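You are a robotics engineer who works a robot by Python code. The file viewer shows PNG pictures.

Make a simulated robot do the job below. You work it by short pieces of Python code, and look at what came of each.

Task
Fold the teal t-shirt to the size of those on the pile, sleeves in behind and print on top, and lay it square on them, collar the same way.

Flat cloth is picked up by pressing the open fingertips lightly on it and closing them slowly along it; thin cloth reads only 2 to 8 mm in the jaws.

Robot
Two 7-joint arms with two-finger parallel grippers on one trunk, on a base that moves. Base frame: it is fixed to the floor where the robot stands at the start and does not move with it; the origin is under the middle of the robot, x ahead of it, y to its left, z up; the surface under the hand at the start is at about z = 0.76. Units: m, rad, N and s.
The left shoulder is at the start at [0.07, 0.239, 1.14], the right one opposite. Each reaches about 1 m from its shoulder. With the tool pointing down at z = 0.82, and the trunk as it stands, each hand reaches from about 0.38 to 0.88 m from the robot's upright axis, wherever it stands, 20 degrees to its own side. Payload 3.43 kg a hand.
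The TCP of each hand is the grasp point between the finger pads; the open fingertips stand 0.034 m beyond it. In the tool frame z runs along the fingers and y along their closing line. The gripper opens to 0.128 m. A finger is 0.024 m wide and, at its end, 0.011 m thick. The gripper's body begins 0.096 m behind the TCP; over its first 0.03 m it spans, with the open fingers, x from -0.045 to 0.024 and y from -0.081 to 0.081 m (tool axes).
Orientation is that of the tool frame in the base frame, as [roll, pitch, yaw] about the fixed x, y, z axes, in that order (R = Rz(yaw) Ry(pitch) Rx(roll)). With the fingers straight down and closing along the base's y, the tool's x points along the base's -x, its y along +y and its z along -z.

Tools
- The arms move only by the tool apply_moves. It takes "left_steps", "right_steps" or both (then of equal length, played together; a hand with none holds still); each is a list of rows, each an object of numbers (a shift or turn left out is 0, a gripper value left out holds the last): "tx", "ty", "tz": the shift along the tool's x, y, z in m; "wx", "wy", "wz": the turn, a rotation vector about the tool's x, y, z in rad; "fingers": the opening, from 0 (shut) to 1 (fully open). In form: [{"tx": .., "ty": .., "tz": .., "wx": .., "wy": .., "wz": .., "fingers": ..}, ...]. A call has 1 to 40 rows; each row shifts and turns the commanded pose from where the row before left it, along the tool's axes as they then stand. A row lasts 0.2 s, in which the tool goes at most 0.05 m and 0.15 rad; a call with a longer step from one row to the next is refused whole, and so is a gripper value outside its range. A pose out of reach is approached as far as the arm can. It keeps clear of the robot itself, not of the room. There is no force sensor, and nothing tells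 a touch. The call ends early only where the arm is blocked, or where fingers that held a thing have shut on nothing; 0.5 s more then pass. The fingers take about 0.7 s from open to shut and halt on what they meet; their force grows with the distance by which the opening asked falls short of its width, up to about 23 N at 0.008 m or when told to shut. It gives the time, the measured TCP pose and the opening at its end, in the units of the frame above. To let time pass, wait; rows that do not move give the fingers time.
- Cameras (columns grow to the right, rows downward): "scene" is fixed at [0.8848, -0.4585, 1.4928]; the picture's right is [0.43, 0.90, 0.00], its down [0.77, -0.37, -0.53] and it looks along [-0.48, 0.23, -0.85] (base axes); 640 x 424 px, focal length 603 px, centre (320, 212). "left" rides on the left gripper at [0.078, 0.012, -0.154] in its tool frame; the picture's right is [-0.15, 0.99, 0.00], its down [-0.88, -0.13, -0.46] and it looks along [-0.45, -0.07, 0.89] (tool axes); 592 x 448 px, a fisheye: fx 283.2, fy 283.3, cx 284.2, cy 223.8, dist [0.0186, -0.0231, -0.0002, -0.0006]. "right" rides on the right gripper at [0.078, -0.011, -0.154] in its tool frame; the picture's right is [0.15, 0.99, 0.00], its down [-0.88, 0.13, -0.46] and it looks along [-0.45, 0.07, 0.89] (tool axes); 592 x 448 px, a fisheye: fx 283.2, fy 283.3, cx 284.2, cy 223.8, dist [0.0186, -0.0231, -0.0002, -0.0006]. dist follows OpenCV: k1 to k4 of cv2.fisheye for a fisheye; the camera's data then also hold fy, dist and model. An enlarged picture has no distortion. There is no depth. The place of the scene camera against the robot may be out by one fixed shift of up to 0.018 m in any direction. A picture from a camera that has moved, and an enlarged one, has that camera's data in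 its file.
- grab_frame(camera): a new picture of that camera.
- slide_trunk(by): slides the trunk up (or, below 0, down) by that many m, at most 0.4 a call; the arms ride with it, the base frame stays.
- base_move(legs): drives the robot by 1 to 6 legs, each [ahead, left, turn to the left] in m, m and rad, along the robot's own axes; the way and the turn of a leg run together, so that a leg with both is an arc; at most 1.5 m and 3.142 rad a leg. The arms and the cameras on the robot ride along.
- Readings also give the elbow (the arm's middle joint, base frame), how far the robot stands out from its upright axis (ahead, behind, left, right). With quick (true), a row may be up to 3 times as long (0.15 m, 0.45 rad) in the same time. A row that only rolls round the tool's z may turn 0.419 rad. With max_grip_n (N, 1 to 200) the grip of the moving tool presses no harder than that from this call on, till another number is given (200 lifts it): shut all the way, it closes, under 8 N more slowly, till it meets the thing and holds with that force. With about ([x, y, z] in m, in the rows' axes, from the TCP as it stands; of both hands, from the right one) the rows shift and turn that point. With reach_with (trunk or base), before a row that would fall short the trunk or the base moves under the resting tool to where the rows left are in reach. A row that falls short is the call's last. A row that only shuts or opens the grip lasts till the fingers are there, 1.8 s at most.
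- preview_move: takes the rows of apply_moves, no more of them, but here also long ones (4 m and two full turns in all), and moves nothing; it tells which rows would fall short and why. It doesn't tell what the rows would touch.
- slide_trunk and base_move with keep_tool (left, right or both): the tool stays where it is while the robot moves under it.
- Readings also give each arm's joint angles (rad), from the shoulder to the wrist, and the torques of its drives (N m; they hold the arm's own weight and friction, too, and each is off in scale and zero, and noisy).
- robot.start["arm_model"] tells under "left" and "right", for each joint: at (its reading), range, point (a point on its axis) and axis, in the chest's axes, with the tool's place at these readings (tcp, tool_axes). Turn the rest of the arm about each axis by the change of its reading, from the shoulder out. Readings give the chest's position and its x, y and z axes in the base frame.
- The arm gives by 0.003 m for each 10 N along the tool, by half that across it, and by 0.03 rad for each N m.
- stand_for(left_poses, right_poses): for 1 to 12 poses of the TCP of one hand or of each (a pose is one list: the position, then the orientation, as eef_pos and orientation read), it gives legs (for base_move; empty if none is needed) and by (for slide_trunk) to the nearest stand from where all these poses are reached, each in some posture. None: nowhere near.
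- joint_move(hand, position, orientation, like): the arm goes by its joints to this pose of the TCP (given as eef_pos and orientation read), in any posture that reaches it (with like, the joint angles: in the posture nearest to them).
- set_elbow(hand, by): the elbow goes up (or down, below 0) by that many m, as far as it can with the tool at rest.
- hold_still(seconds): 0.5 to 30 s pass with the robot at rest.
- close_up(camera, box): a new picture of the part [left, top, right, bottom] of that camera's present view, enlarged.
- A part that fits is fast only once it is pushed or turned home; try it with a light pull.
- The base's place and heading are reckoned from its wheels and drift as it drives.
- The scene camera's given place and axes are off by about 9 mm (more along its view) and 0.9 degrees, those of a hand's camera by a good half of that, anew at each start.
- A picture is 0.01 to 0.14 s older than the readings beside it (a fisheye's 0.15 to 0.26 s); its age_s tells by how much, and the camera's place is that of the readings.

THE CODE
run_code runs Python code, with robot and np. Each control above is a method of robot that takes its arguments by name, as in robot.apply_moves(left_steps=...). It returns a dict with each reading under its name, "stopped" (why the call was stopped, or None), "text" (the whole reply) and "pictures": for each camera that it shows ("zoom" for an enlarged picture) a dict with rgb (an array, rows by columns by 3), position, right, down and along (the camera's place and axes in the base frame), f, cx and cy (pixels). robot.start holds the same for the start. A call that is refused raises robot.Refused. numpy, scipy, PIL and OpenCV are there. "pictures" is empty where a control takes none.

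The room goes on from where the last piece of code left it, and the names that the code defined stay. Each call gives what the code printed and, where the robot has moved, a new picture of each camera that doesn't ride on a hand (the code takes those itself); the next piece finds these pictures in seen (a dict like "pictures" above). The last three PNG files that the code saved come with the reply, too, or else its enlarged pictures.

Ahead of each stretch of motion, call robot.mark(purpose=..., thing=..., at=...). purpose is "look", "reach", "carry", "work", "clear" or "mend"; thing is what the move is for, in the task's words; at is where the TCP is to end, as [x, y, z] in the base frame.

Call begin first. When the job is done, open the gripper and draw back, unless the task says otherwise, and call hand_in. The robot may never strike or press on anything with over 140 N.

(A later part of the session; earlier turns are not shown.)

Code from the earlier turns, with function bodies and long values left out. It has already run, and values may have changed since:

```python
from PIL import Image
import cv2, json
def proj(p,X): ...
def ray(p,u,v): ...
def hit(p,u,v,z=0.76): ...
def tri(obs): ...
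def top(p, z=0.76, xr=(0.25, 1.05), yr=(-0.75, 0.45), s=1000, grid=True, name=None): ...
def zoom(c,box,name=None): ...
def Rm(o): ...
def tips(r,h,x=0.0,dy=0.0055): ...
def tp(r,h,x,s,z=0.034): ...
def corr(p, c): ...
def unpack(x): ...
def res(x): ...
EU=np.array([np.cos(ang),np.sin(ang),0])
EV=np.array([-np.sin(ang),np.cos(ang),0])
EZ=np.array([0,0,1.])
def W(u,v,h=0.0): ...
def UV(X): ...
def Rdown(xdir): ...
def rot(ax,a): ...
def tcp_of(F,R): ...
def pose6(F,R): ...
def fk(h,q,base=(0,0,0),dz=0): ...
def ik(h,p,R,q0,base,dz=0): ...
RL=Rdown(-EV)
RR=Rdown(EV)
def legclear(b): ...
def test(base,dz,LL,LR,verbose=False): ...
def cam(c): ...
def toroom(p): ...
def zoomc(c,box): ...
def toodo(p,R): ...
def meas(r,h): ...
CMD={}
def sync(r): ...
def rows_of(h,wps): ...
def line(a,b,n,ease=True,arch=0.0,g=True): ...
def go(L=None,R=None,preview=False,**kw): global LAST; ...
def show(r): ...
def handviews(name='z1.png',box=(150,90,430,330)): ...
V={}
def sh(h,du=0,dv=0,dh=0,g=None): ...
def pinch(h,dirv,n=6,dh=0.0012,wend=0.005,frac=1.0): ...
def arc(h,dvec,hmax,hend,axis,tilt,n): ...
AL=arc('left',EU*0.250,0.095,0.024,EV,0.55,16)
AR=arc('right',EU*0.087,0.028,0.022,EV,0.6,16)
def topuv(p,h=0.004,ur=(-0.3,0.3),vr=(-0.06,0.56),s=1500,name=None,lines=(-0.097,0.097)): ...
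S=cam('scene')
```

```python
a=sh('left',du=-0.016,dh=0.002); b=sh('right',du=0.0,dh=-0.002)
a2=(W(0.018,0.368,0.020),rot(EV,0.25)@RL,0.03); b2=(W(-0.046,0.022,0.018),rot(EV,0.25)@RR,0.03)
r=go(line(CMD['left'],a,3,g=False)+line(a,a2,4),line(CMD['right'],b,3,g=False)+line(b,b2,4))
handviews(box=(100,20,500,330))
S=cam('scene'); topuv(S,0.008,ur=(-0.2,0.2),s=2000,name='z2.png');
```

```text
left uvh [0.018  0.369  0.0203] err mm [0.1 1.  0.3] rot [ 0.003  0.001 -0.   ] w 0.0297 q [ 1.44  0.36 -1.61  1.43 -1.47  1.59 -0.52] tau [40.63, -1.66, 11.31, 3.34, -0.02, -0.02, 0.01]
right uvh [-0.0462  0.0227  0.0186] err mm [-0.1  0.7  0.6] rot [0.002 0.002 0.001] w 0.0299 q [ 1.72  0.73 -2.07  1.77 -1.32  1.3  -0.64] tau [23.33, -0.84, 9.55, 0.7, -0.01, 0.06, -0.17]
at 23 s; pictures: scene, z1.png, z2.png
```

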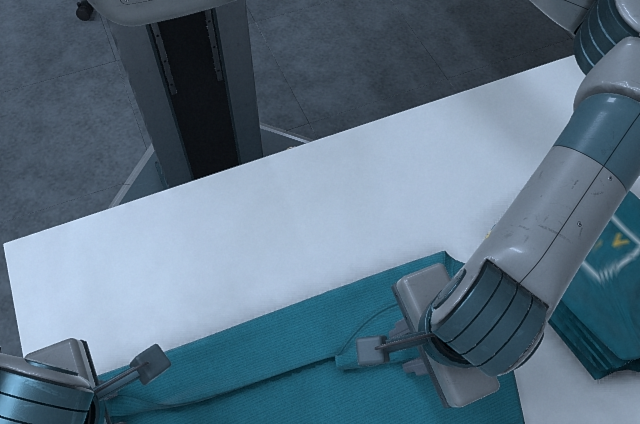

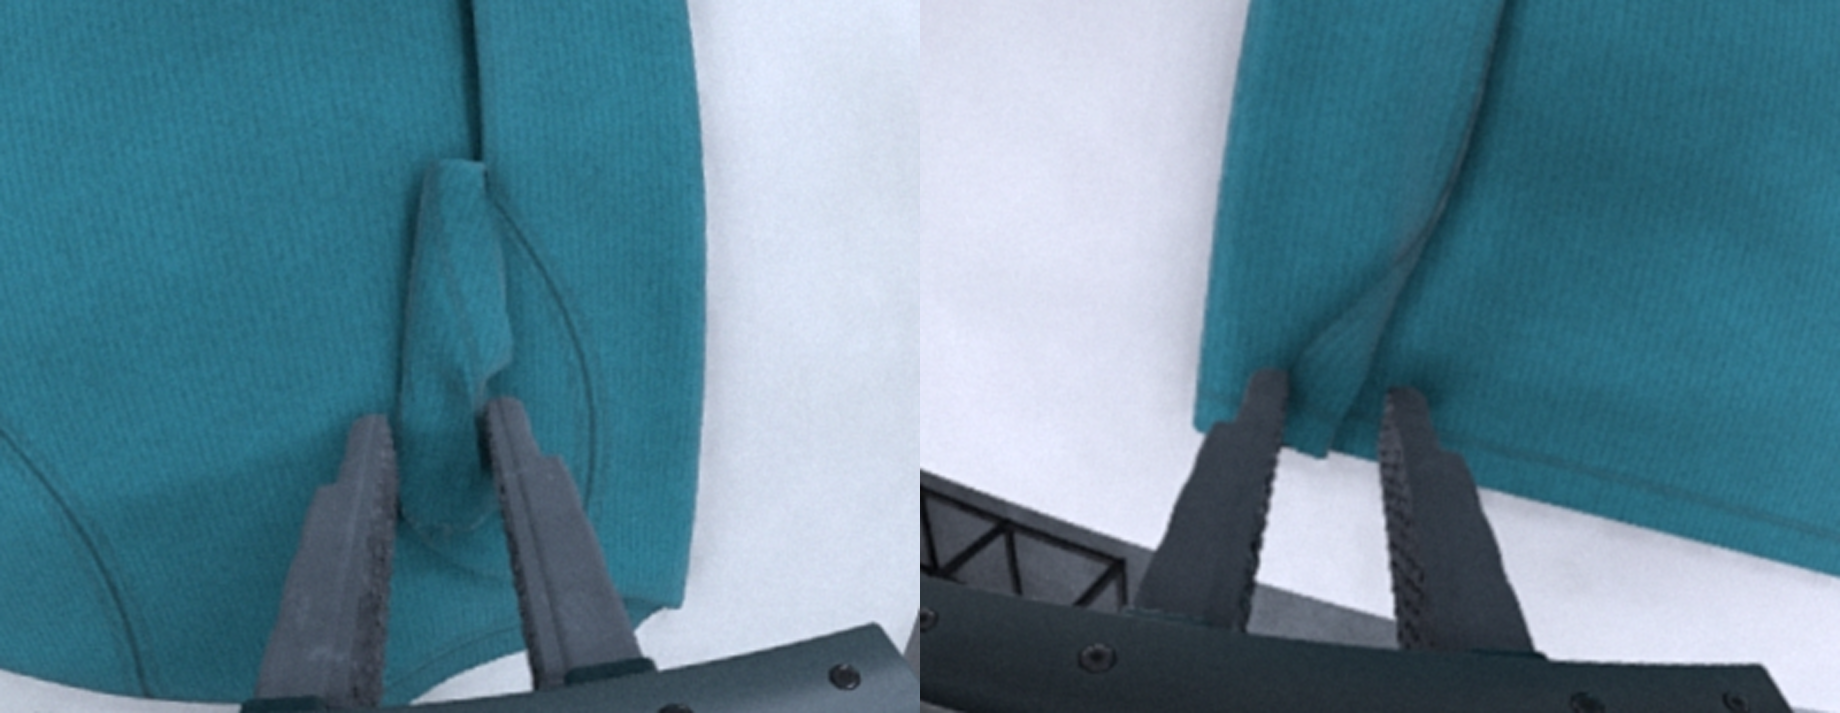

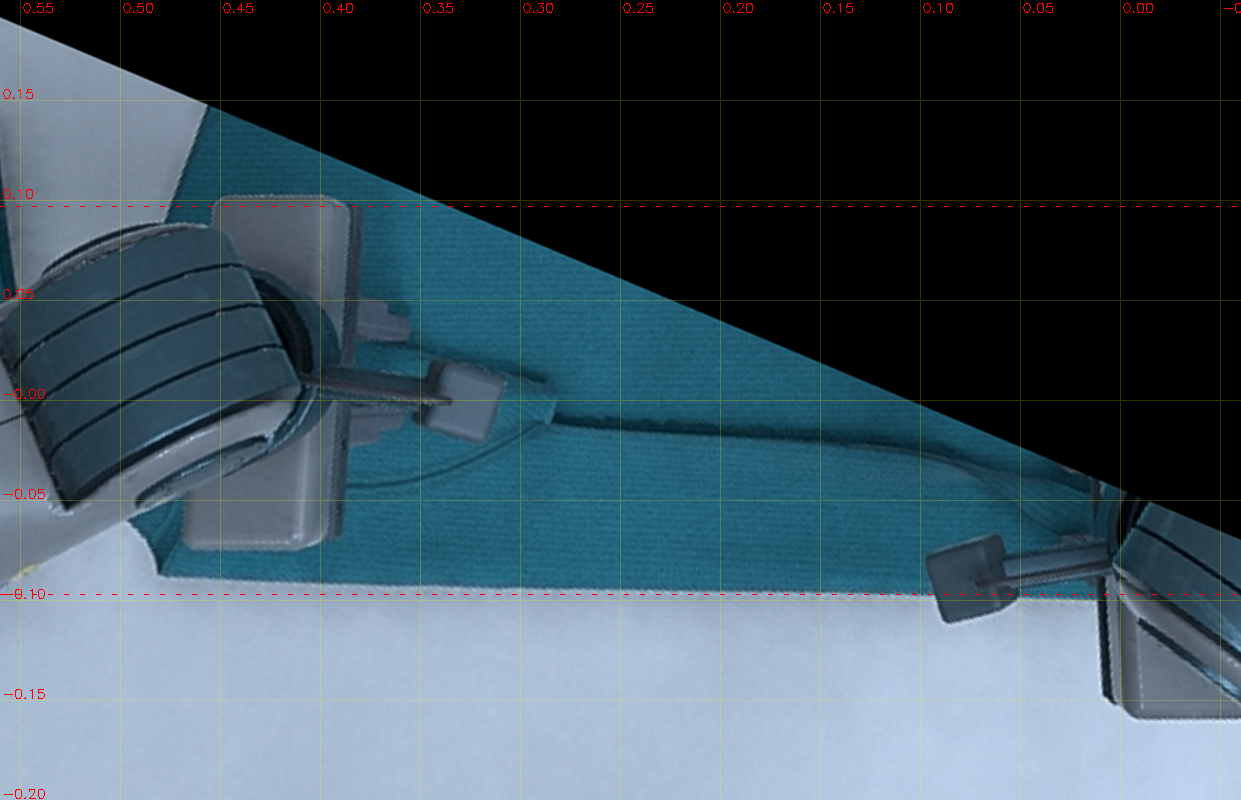

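```python
robot.mark(purpose='work',thing='teal t-shirt, brush the cuff and hem corner flat',at=list(map(float,tcp_of(W(0.14,0.36,0.06),RL))))
a1=(W(0.022,0.362,0.009),RL,0.03); a2=(W(0.112,0.362,0.009),RL,0.03); a3=(W(0.135,0.365,0.07),RL,0.036)
b1=(W(-0.044,0.022,0.0095),RR,0.03); b2=(W(0.010,0.022,0.0095),RR,0.03); b3=(W(0.04,0.022,0.07),RR,0.03)
L=line(CMD['left'],a1,2,g=False)+line(a1,a2,7,ease=False,g=False)+line(a2,a3,3); R=line(CMD['right'],b1,2,g=False)+line(b1,b2,7,ease=False,g=False)+line(b2,b3,3)
r=go(L,R)
handviews(box=(60,20,540,330))
S=cam('scene'); topuv(S,0.008,ur=(-0.2,0.2),s=2000,name='z2.png');
Image.fromarray(np.vstack([topuv(V['left'],0.006,ur=(-0.15,0.3),s=1200),topuv(V['right'],0.006,ur=(-0.15,0.2),s=1200)])).save('z3.png')
```

```text
left uvh [0.1345 0.3657 0.0705] err mm [-0.4  0.7  0.5] rot [-0.002  0.006  0.002] w 0.0359 q [ 1.52  0.29 -1.59  1.22 -1.6   1.52 -0.65] tau [43.33, -2.83, 10.81, 2.92, -0.18, -0.05, 0.0]
right uvh [0.0388 0.0222 0.0709] err mm [-1.2  0.3  0.9] rot [-0.003  0.002 -0.002] w 0.0299 q [ 1.81  0.73 -2.03  1.73 -1.44  1.25 -0.62] tau [25.16, -2.72, 10.01, 0.14, -0.46, 0.05, -0.04]
at 25 s; pictures: scene, z2.png, z3.png
```

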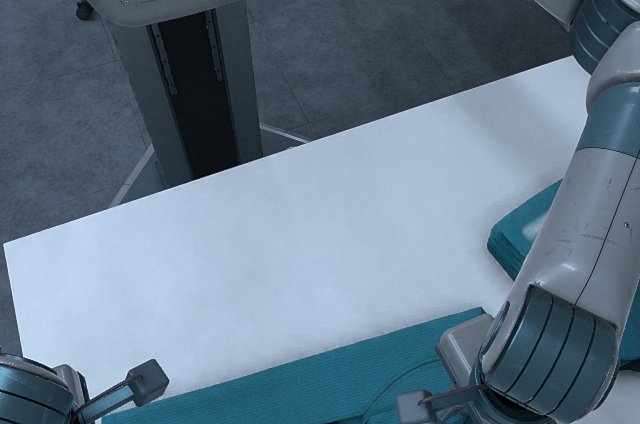

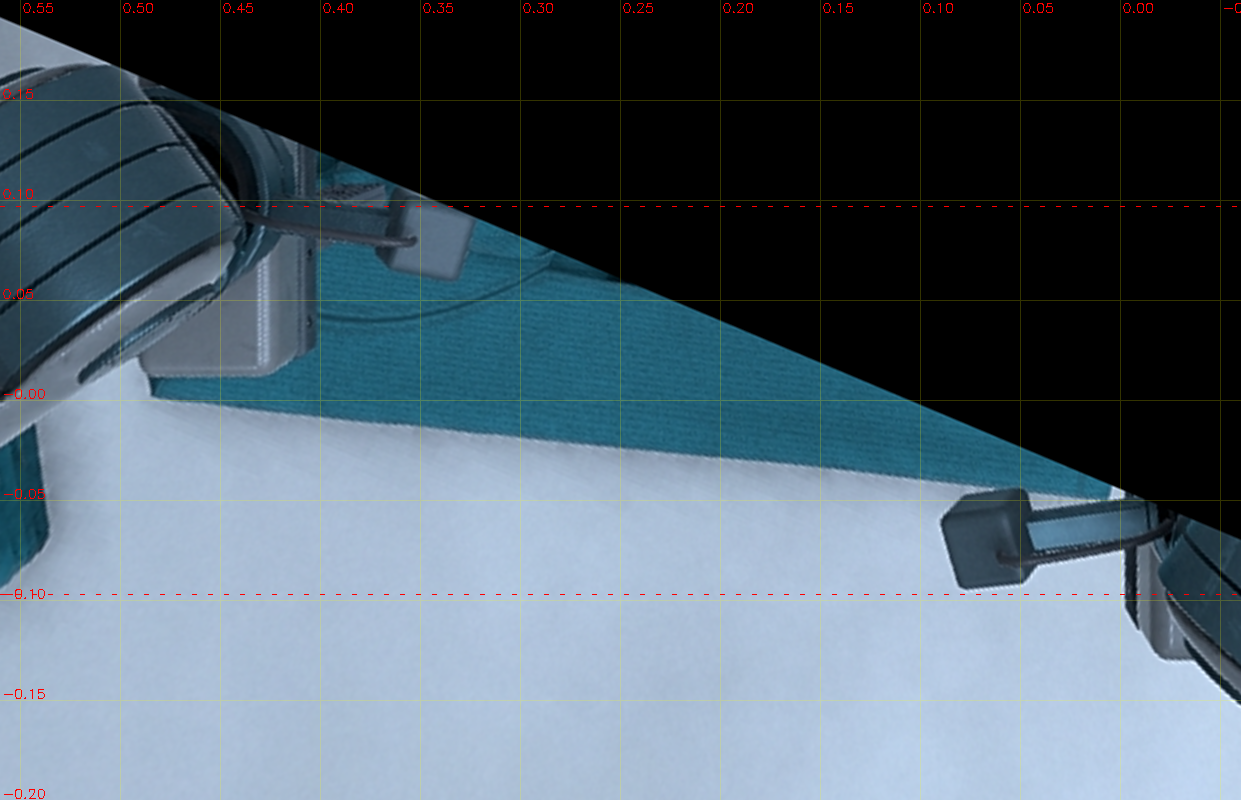

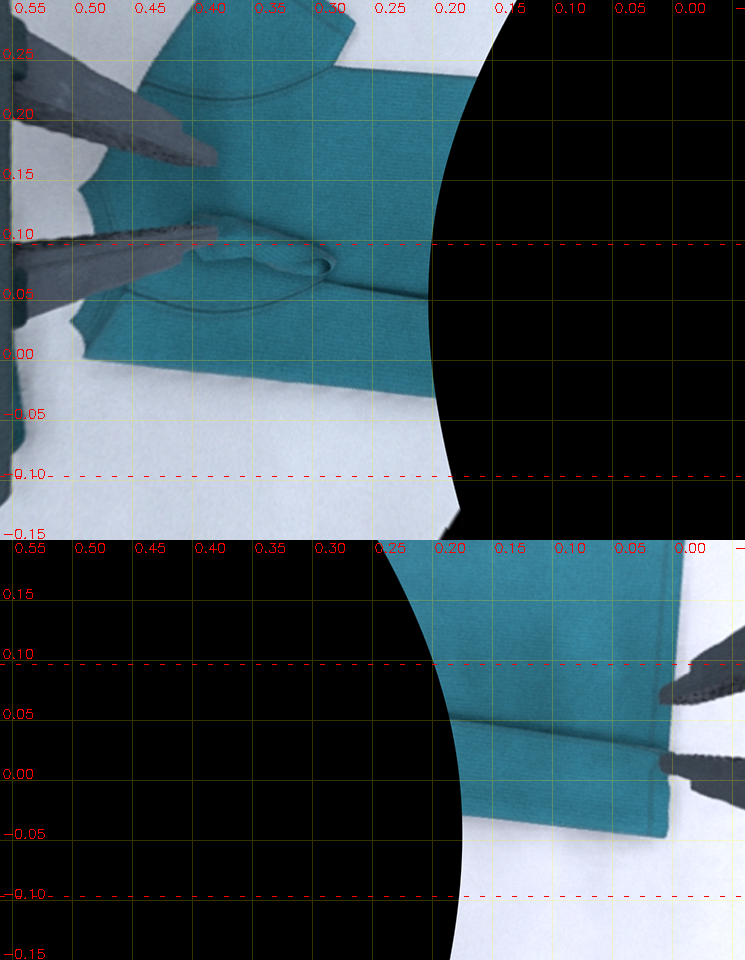

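```python
Image.fromarray(cv2.resize(np.hstack([V['left']['rgb'],V['right']['rgb']]),None,fx=1.5,fy=1.5,interpolation=cv2.INTER_CUBIC)).save('z1.png')
zp=zoomc('left',[230,40,420,260]); Image.fromarray(cv2.resize(zp['rgb'],None,fx=1.5,fy=1.5)).save('z2.png')
Image.fromarray(np.hstack([topuv(V['left'],0.006,ur=(-0.1,0.5),vr=(0.15,0.6),s=1500),topuv(V['right'],0.006,ur=(-0.1,0.5),vr=(-0.1,0.3),s=1500)])).save('z3.png')
```

```text
at 25 s; pictures: z1.png, z2.png, z3.png
```

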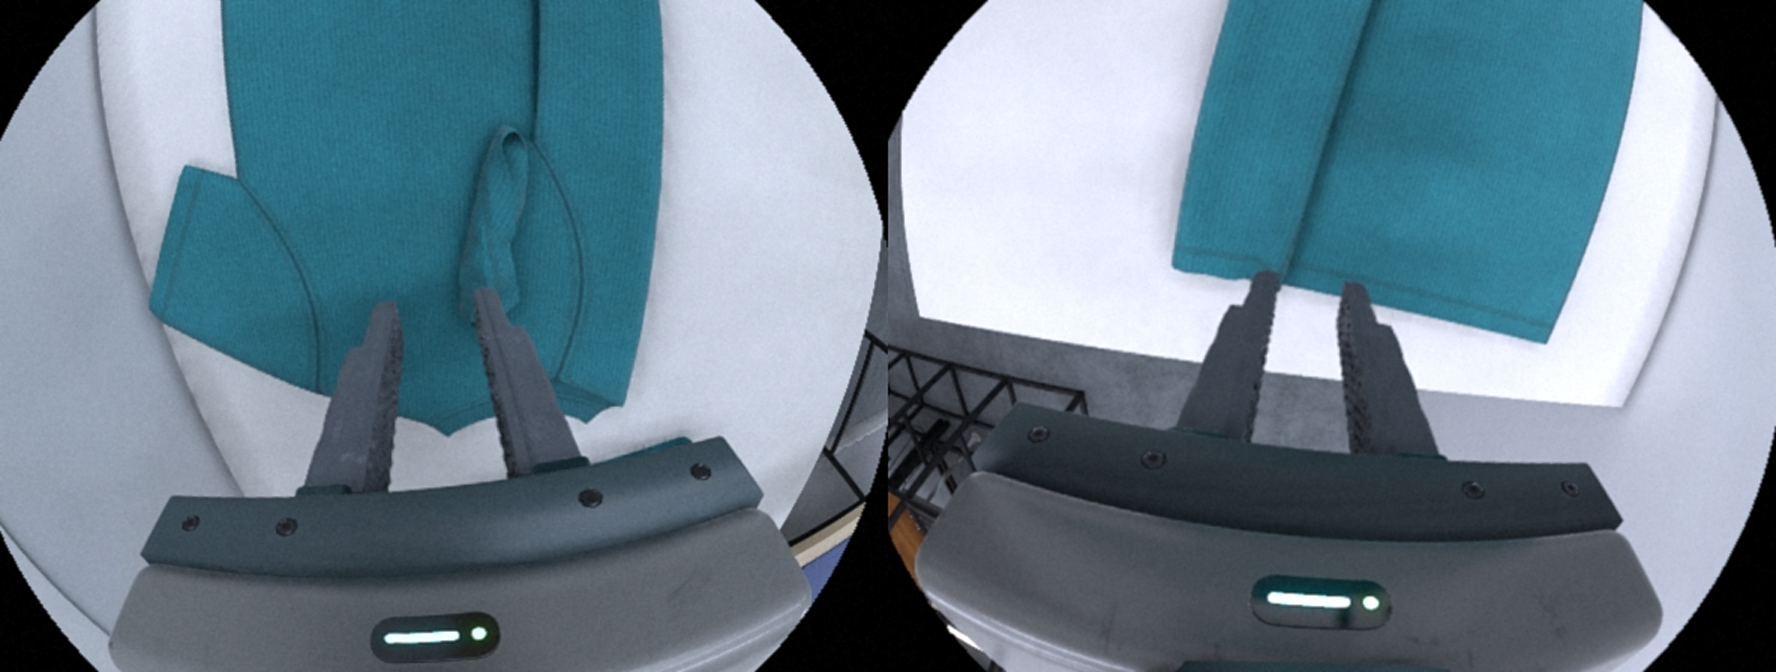

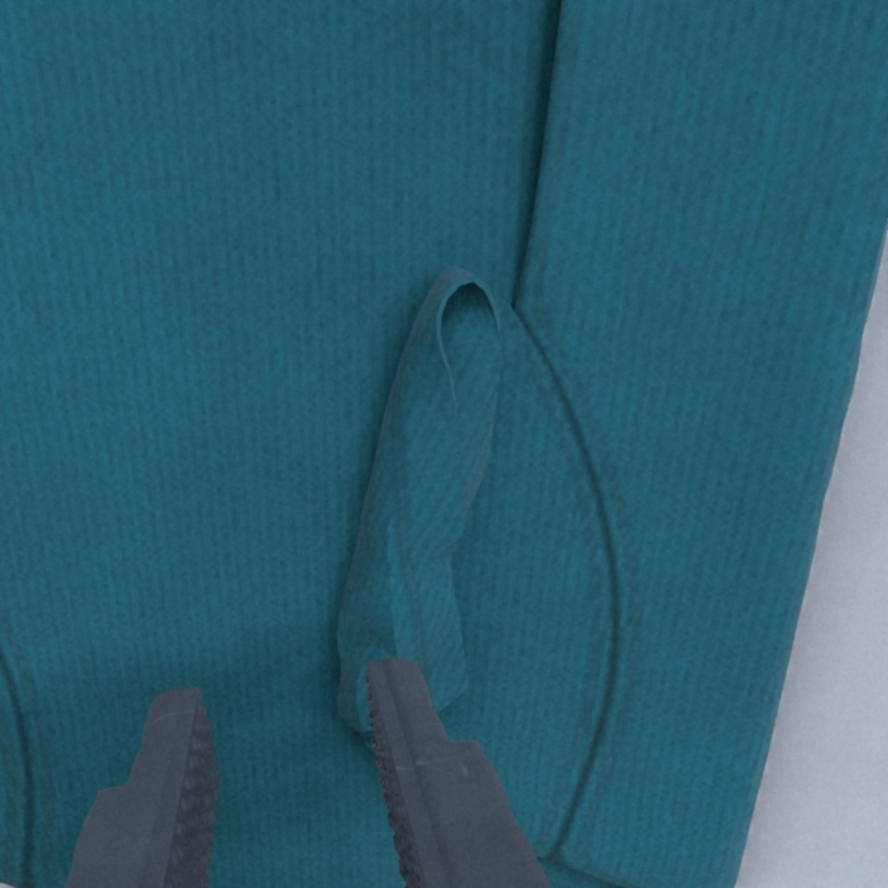

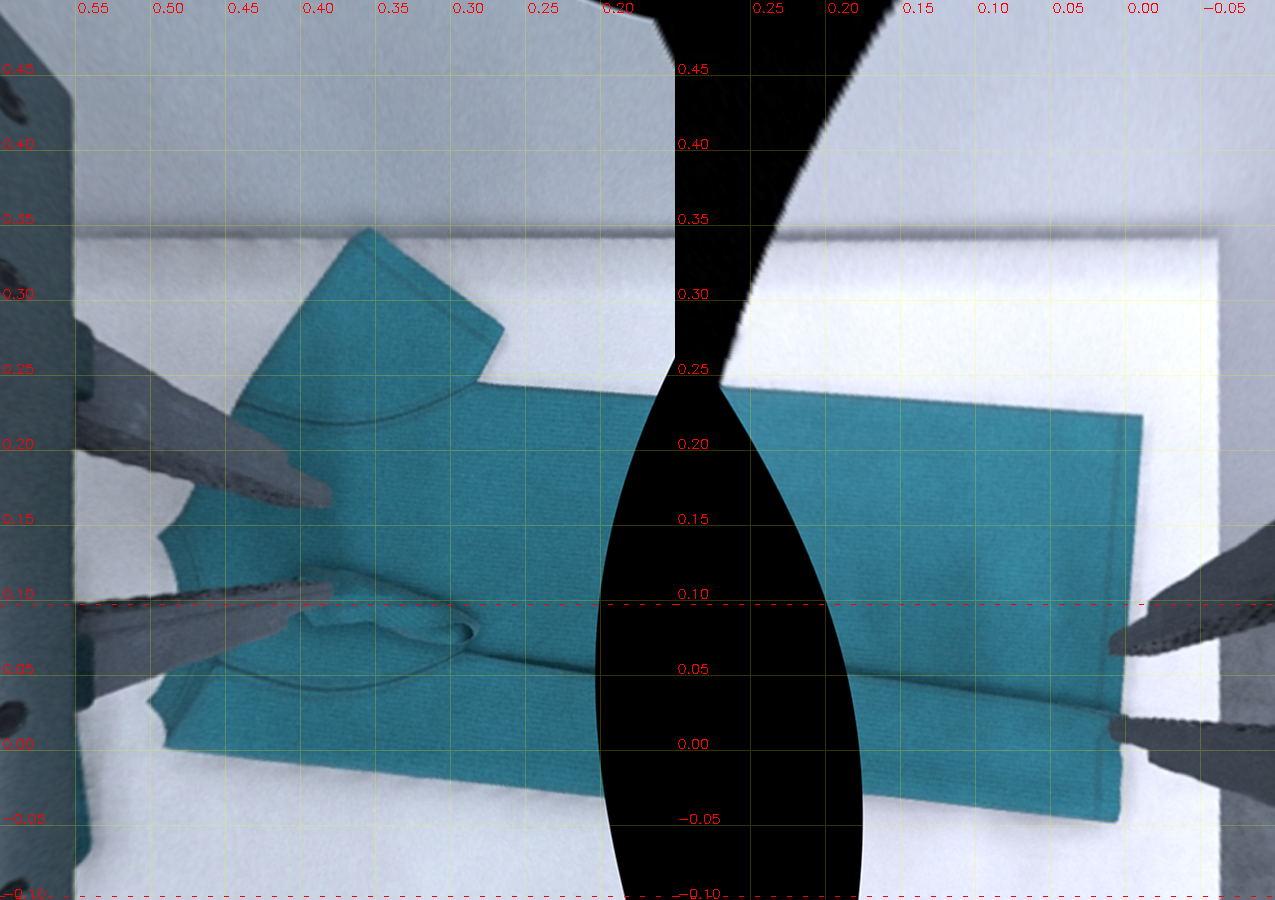

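```python
a1=(W(0.031,0.41,0.03),RL,0.03); a2=(W(0.030,0.41,0.0048),RL,0.03); a3=(W(-0.120,0.408,0.0048),RL,0.03)
b1=(W(-0.007,0.04,0.03),RR,0.03); b2=(W(-0.008,0.04,0.0048),RR,0.03); b3=(W(-0.126,0.036,0.0048),RR,0.03)
L=line(CMD['left'],a1,4,arch=0.012)+line(a1,a2,3,g=False); R=line(CMD['right'],b1,4)+line(b1,b2,3,g=False)
L2=line(a2,a3,9,g=False); R2=line(b2,b3,9,g=False)
pv=go(L+L2,R+R2,preview=True)
robot.mark(purpose='mend',thing='teal t-shirt, slide it back from the wall',at=list(map(float,tcp_of(*a3[:2]))))
r=go(L+L2,R+R2)
handviews(box=(60,20,540,330))
S=cam('scene'); topuv(S,0.005,ur=(-0.25,0.25),s=1800,name='z2.png',lines=(-0.167,0.027));
```

```text
every row is in reach
left uvh [-0.1204  0.409   0.0057] err mm [-0.3  1.   0.9] rot [-0.    -0.004  0.004] w 0.0299 q [ 1.4   0.61 -1.69  2.17 -1.82  1.47  0.01] tau [29.76, -1.44, 9.85, 3.97, 0.21, 0.04, -0.01]
right uvh [-0.1268  0.0366  0.0061] err mm [-0.7  0.6  1.3] rot [-0.003 -0.     0.   ] w 0.0299 q [ 1.74  0.85 -2.13  2.25 -1.77  1.17 -0.16] tau [17.73, -1.08, 7.93, 1.88, -0.17, 0.07, -0.09]
at 29 s; pictures: scene, z2.png
```

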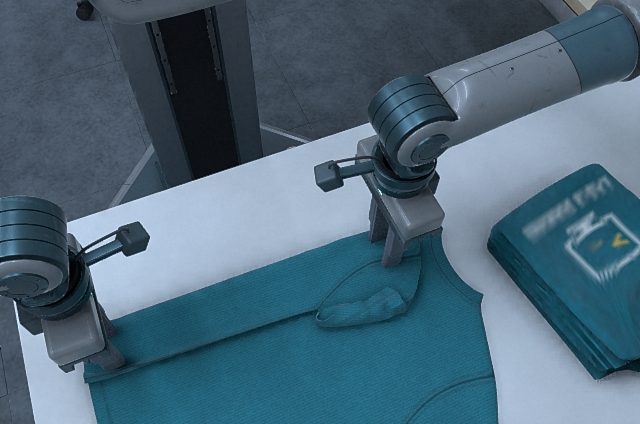

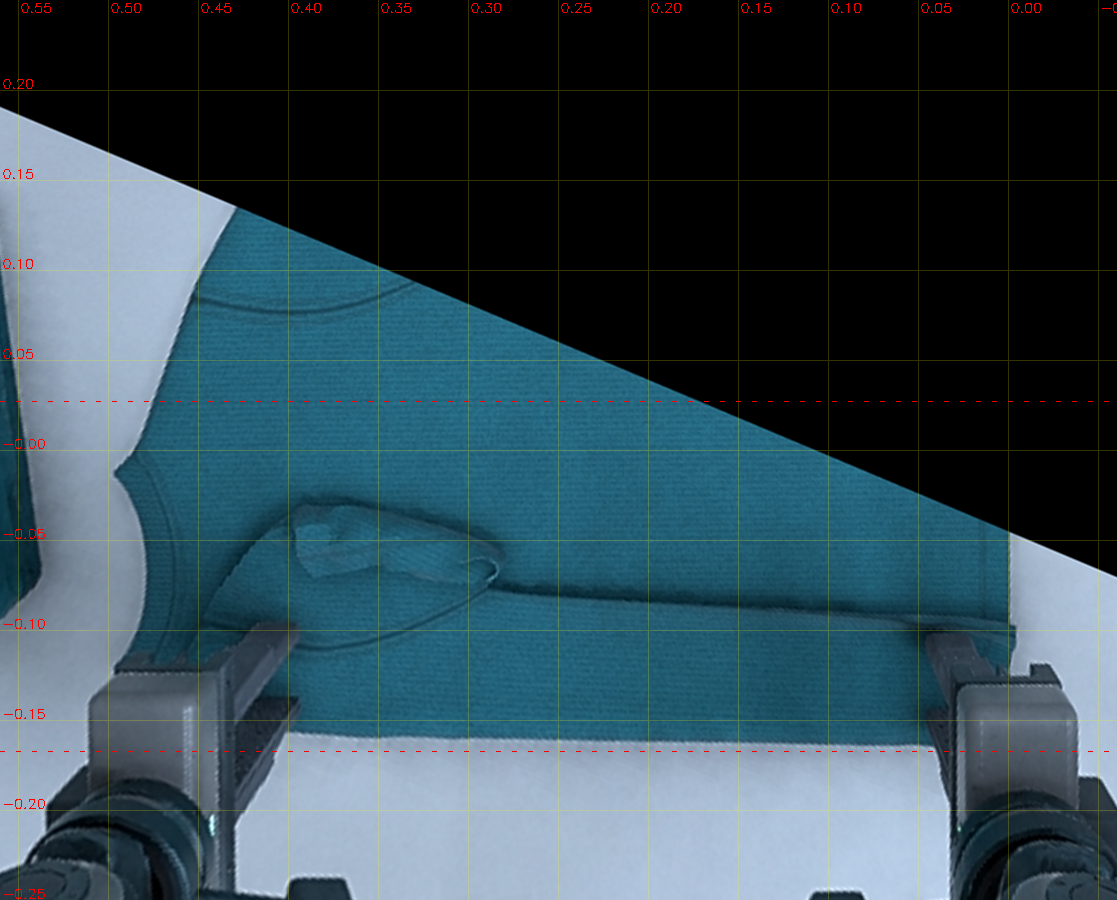

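```python
za=zoomc('scene',[300,255,440,348]); zb=zoomc('scene',[60,320,200,413])
Image.fromarray(np.hstack([za['rgb'],zb['rgb']])).save('z2.png')
uv=proj(V['left'],W(-0.055,0.345,0.01)); print(uv)
zc=zoomc('left',[int(uv[0]-75),int(uv[1]-85),int(uv[0]+75),int(uv[1]+65)])
uv=proj(V['right'],W(-0.10,0.04,0.006)); print(uv)
zd=zoomc('right',[int(uv[0]-75),int(uv[1]-85),int(uv[0]+75),int(uv[1]+65)])
Image.fromarray(np.hstack([zc['rgb'],zd['rgb']])).save('z3.png')
```

```text
[181.60158766 141.01300733]
[316.17706931 199.57016923]
at 29 s; pictures: z2.png, z3.png
```

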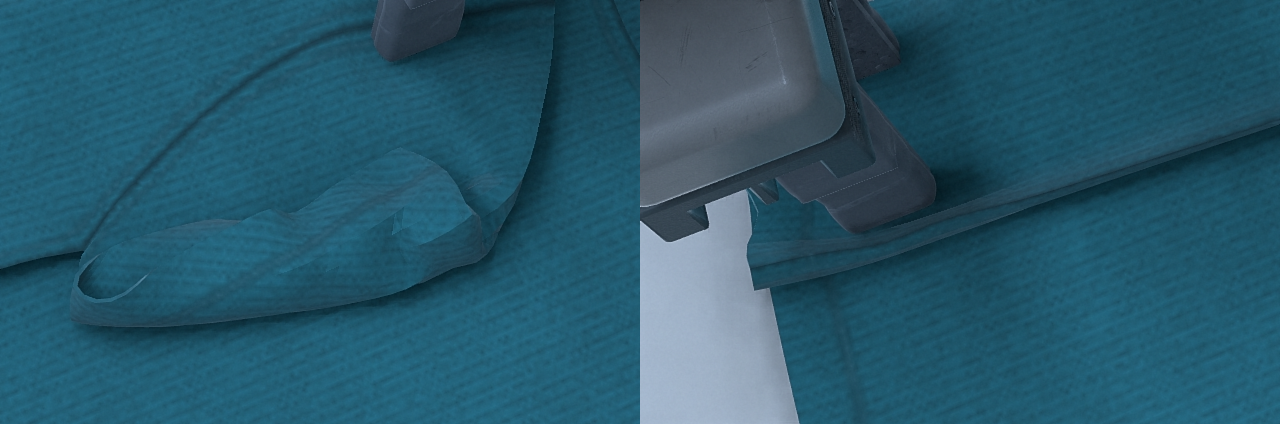

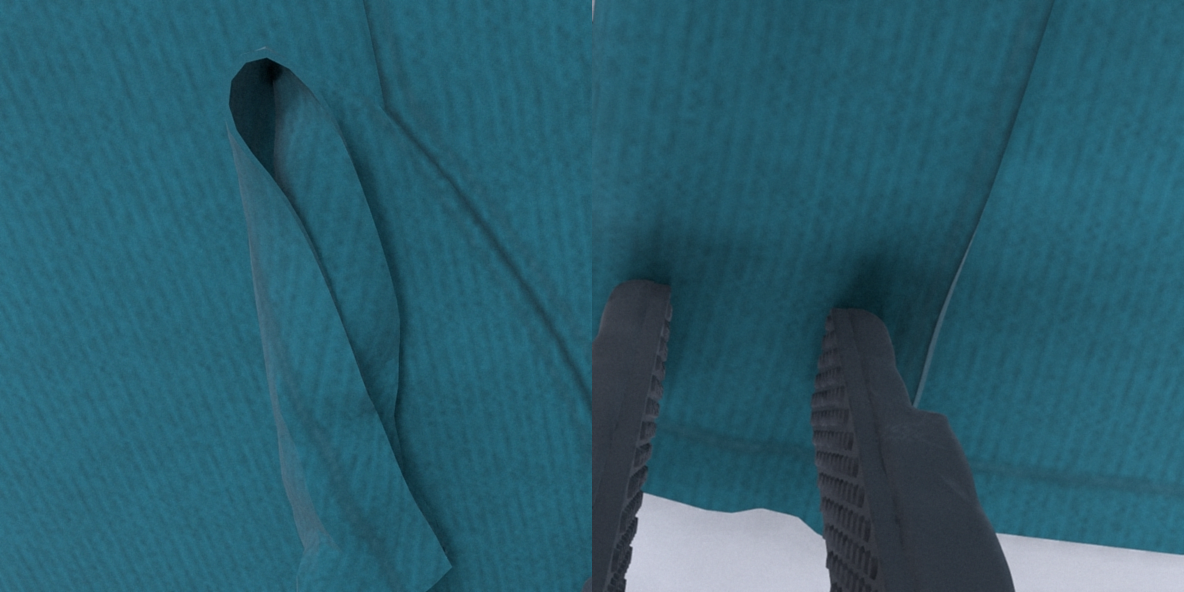

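```python
gL=(W(0.186,0.372,0.016),RL,0.027); gR=(W(0.089,0.022,0.016),RR,0.027)
def via(a,b,n,hgt):
    out=line(a,b,n)
    res=[]
    for i,(F,R,g) in enumerate(out):
        s=(i+1)/n; res.append((F+EZ*hgt*np.sin(np.pi*s)**0.6 if i<n-1 else F,R,g))
    return res
a0=sh('left',dh=0.014); b0=sh('right',dh=0.014)
L=[a0]+via(a0,gL,11,0.035); R=[b0]+via(b0,gR,11,0.03)
pv=go(L,R,preview=True)
robot.mark(purpose='reach',thing='teal t-shirt, far sleeve and hem corner',at=list(map(float,tcp_of(*gL[:2]))))
if 'every row' in pv['text']:
    r=go(L,R)
    handviews(box=(100,20,500,330))
    Image.fromarray(np.hstack([topuv(V['left'],0.003,ur=(0.0,0.27),vr=(0.25,0.5),s=2500,lines=()),topuv(V['right'],0.003,ur=(-0.1,0.17),vr=(-0.07,0.15),s=2500,lines=())])).save('z3.png')
```

```text
every row is in reach
left uvh [0.1862 0.372  0.0168] err mm [0.2 0.  0.8] rot [-0.002  0.002  0.002] w 0.0269 q [ 1.46  0.18 -1.61  0.89 -1.62  1.45 -0.86] tau [44.8, -2.39, 9.02, 2.56, -0.33, -0.13, 0.01]
right uvh [0.0881 0.0219 0.017 ] err mm [-0.9 -0.   1. ] rot [-0.005 -0.001  0.   ] w 0.0269 q [ 1.7   0.64 -2.04  1.52 -1.44  1.19 -0.73] tau [26.95, -0.43, 9.23, 0.03, -0.4, -0.14, -0.05]
at 32 s; pictures: scene, z1.png, z3.png
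```

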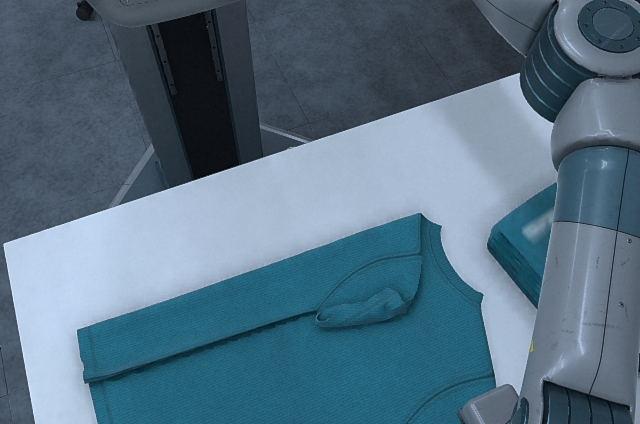

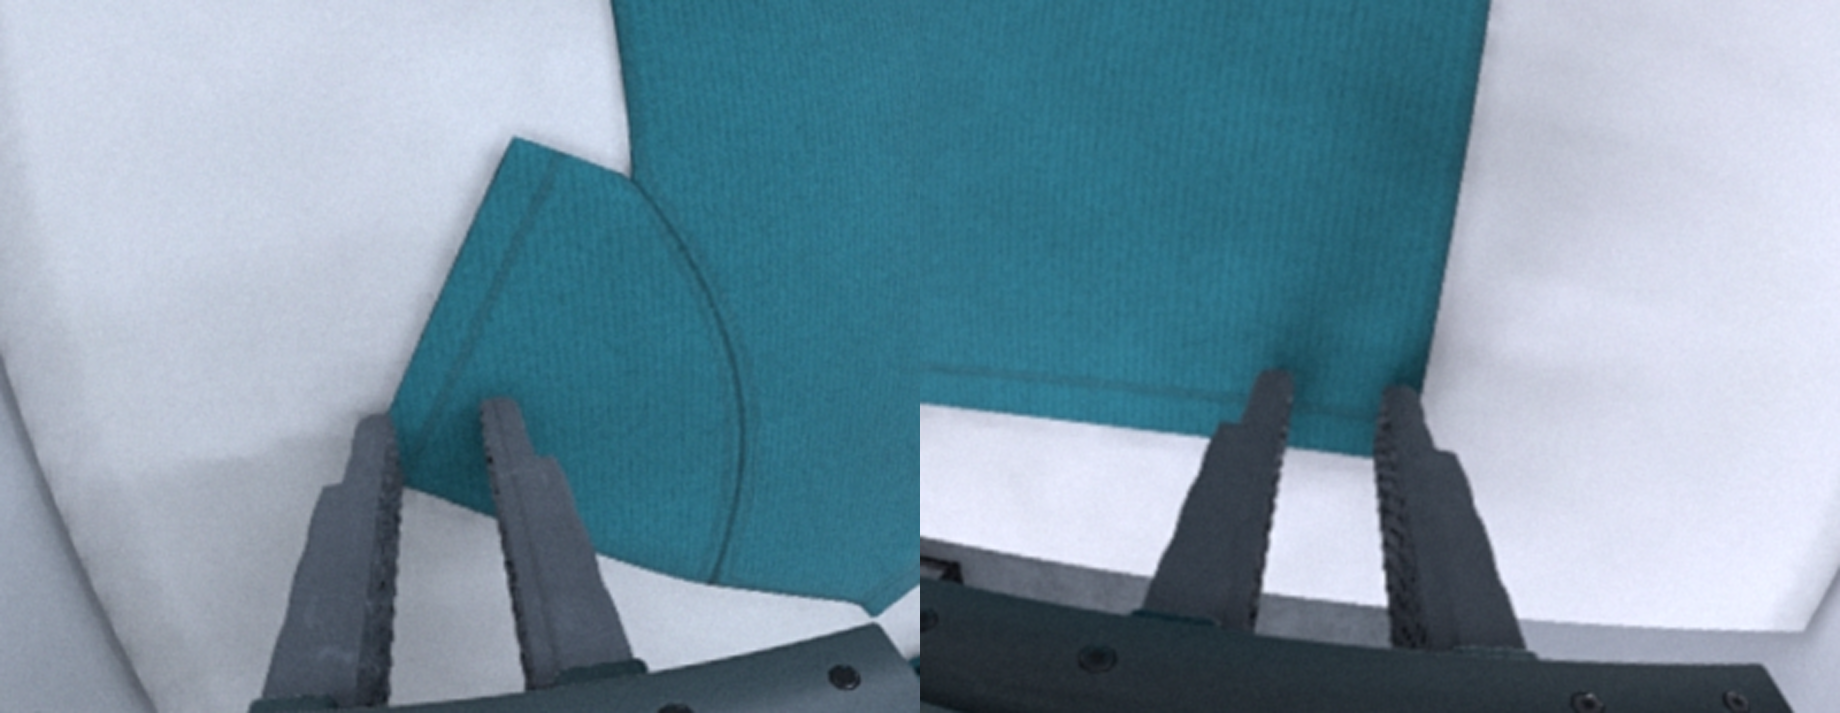

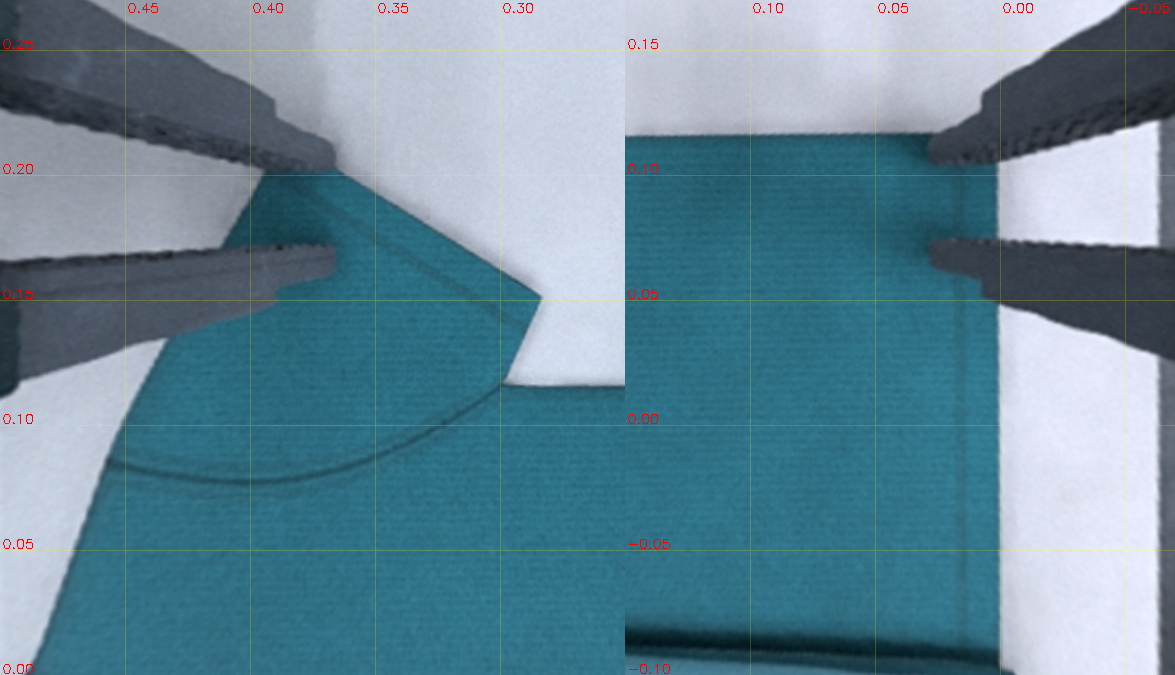

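```python
gL=(W(0.1865,0.380,0.0004),RL,0.027); gR=(W(0.0975,0.022,0.0002),RR,0.027)
L=line(CMD['left'],gL,4,g=False); R=line(CMD['right'],gR,4,g=False)
L[1]=(W(0.1865,0.379,0.008),RL,None); R[1]=(W(0.0968,0.022,0.008),RR,None); L[2]=(W(0.1865,0.380,0.003),RL,None); R[2]=(W(0.0975,0.022,0.003),RR,None)
r=go(L,R)
robot.mark(purpose='work',thing='teal t-shirt, pinch far sleeve and hem corner',at=list(map(float,tcp_of(W(0.175,0.38,0.002),RL))))
r=go(pinch('left',-EU,n=5,dh=0.0006),pinch('right',-EU,n=5,dh=0.0006))
handviews()
```

```text
left uvh [0.1866 0.3804 0.0034] err mm [0.1 0.4 3. ] rot [-0.002 -0.     0.002] w 0.0269 q [ 1.44  0.19 -1.62  0.88 -1.63  1.43 -0.87] tau [41.01, -1.87, 8.31, 2.55, -0.3, 0.01, -0.1]
right uvh [0.0963 0.0223 0.0033] err mm [-1.2  0.4  3.1] rot [-0.003  0.002  0.   ] w 0.0269 q [ 1.67  0.62 -2.04  1.46 -1.44  1.18 -0.76] tau [24.86, -0.82, 8.56, -0.36, -0.53, -0.18, -0.07]
left uvh [0.1759 0.3807 0.0032] err mm [0.5 0.7 2.2] rot [0.004 0.001 0.002] w 0.0 q [ 1.44  0.21 -1.62  0.95 -1.63  1.43 -0.83] tau [40.07, -2.04, 8.45, 2.48, -0.34, -0.03, -0.01]
right uvh [0.0864 0.0225 0.0033] err mm [-0.1  0.5  2.5] rot [-0.003 -0.     0.   ] w 0.0055 q [ 1.68  0.63 -2.04  1.51 -1.46  1.17 -0.73] tau [24.24, -0.22, 8.14, 0.51, -0.16, 0.08, -0.05]
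at 40 s; pictures: scene, z1.png
```

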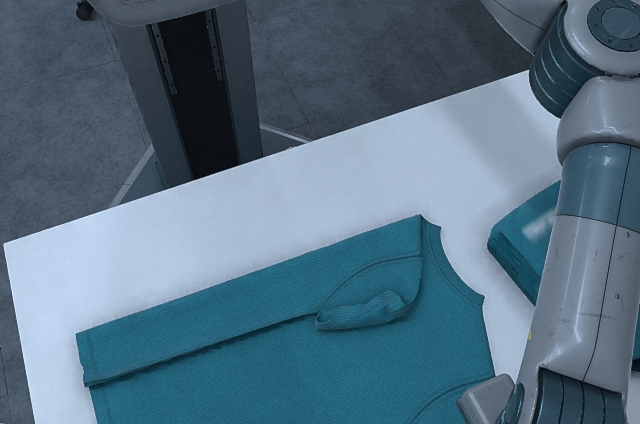

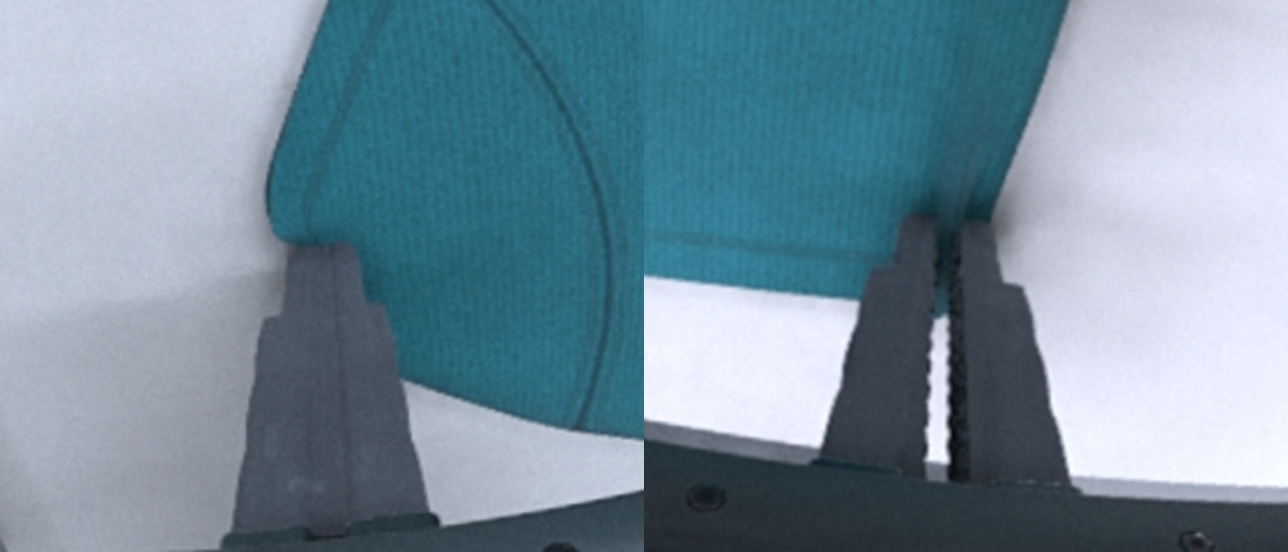

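```python
robot.mark(purpose='mend',thing='teal t-shirt, far sleeve, pinch anew',at=list(map(float,tcp_of(W(0.176,0.37,0.022),RL))))
a=(W(0.176,0.380,0.014),RL,0.0); a2=(W(0.174,0.372,0.024),RL,0.036)
r=go(line(CMD['left'],a,2,g=False)+line(a,a2,2))
handviews()
topuv(V['left'],0.003,ur=(0.0,0.27),vr=(0.25,0.5),s=3000,lines=(),name='z2.png');
```

```text
left uvh [0.1743 0.3723 0.024 ] err mm [ 0.3  0.3 -0. ] rot [0.004 0.001 0.002] w 0.0357 q [ 1.47  0.21 -1.61  0.97 -1.62  1.46 -0.8 ] tau [44.49, -2.47, 9.91, 2.0, -0.16, -0.05, -0.09]
right uvh [0.0865 0.0225 0.0033] err mm [0.  0.5 2.5] rot [-0.003 -0.     0.   ] w 0.0055 q [ 1.68  0.63 -2.04  1.51 -1.46  1.17 -0.73] tau [24.13, -0.02, 8.35, 0.16, -0.21, 0.02, -0.1]
at 41 s; pictures: scene, z1.png, z2.png
```

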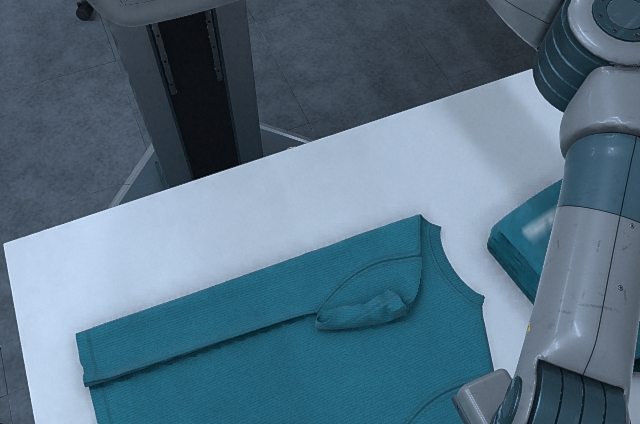

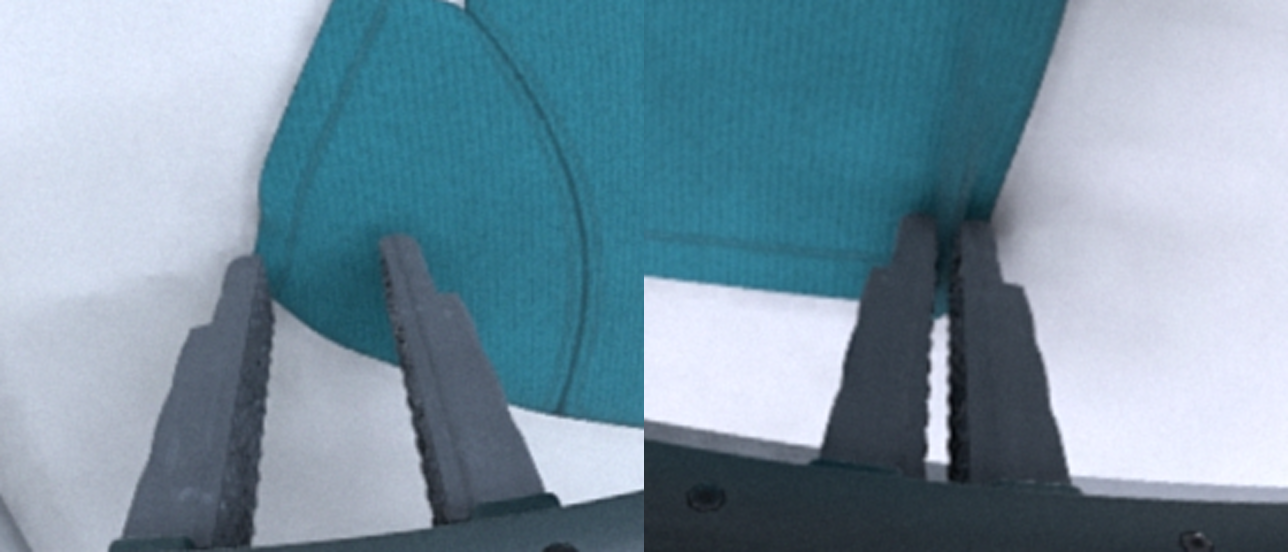

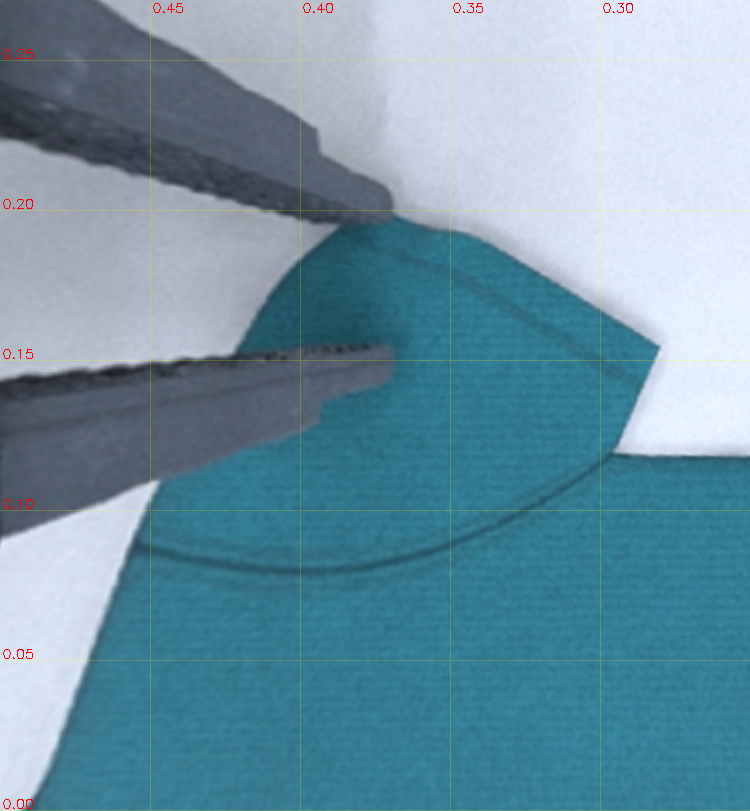

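```python
gL=(W(0.1685,0.367,0.0002),RL,0.036)
r=go([(W(0.170,0.368,0.012),RL,None),(W(0.1685,0.367,0.004),RL,None),(gL[0],RL,None)])
hL=UV(meas(r,'left')[0])[2]
if hL<0.0045:
    r=go(pinch('left',-EU,n=6,dh=0.0012))
handviews()
```

```text
left uvh [0.1689 0.3673 0.0033] err mm [0.4 0.3 3.1] rot [ 0.004 -0.001  0.004] w 0.0359 q [ 1.44  0.2  -1.62  0.98 -1.64  1.43 -0.78] tau [38.48, -2.89, 8.65, 2.28, -0.17, -0.2, -0.1]
right uvh [0.0862 0.0225 0.0034] err mm [-0.3  0.5  2.6] rot [-0.003 -0.     0.   ] w 0.0055 q [ 1.68  0.63 -2.04  1.51 -1.46  1.17 -0.73] tau [23.84, -0.97, 8.6, 0.02, -0.27, -0.06, -0.12]
left uvh [0.1529 0.3674 0.0035] err mm [-0.1  0.4  2.1] rot [-0.005 -0.003  0.004] w 0.0039 q [ 1.44  0.25 -1.63  1.09 -1.64  1.43 -0.72] tau [40.24, -2.49, 9.25, 2.45, -0.07, -0.12, 0.02]
right uvh [0.0862 0.0225 0.0033] err mm [-0.2  0.5  2.5] rot [-0.003  0.002  0.   ] w 0.0055 q [ 1.68  0.63 -2.04  1.51 -1.46  1.17 -0.73] tau [23.99, -0.45, 7.7, 0.45, -0.29, -0.02, -0.03]
at 44 s; pictures: scene, z1.png
```

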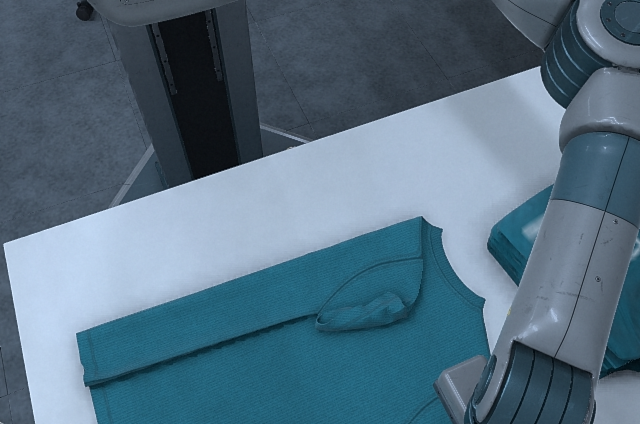

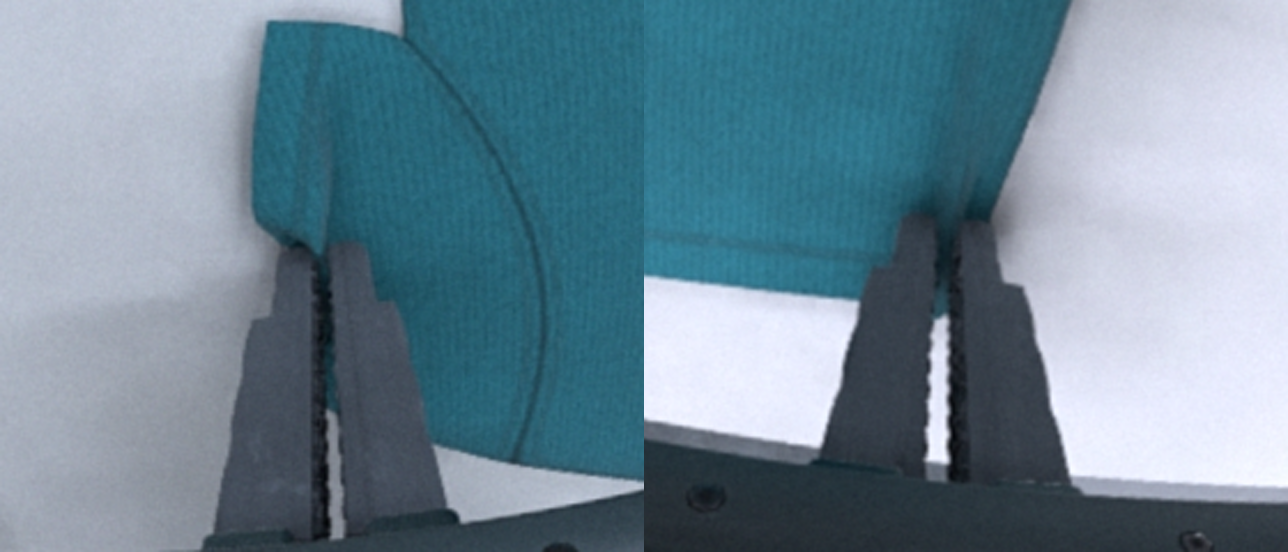

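```python
AL=arc('left',-EU*0.190,0.070,0.034,EV,-0.65,14); AR=arc('right',-EU*0.096,0.030,0.021,EV,-0.65,14)
pv=go(AL,AR,preview=True)
robot.mark(purpose='work',thing='teal t-shirt, fold far side and sleeve in',at=list(map(float,tcp_of(*AL[-1][:2]))))
if 'every row' in pv['text']:
    r=go(AL,AR)
    handviews(box=(60,20,540,330))
    S=cam('scene'); topuv(S,0.005,ur=(-0.22,0.15),s=1800,name='z2.png',lines=(-0.157,0.038));
    Image.fromarray(np.hstack([topuv(V['left'],0.005,ur=(-0.2,0.12),vr=(0.22,0.53),s=2000,lines=(-0.157,0.038)),topuv(V['right'],0.005,ur=(-0.2,0.12),vr=(-0.05,0.2),s=2000,lines=(-0.157,0.038))])).save('z3.png')
```

```text
every row is in reach
left uvh [-0.0374  0.3673  0.0342] err mm [-0.4  0.3  0.2] rot [ 0.002  0.004 -0.   ] w 0.0037 q [ 1.42  0.48 -1.84  2.33 -2.52  1.64  0.34] tau [32.5, -2.35, 10.28, 3.89, -1.06, 0.05, -0.06]
right uvh [-0.0106  0.0221  0.0212] err mm [-1.1  0.2  0.2] rot [0.002 0.002 0.   ] w 0.0039 q [ 1.62  0.92 -2.14  2.35 -2.64  1.21  0.19] tau [18.39, 0.29, 8.7, 3.15, -0.92, 0.03, -0.16]
at 48 s; pictures: scene, z2.png, z3.png
```

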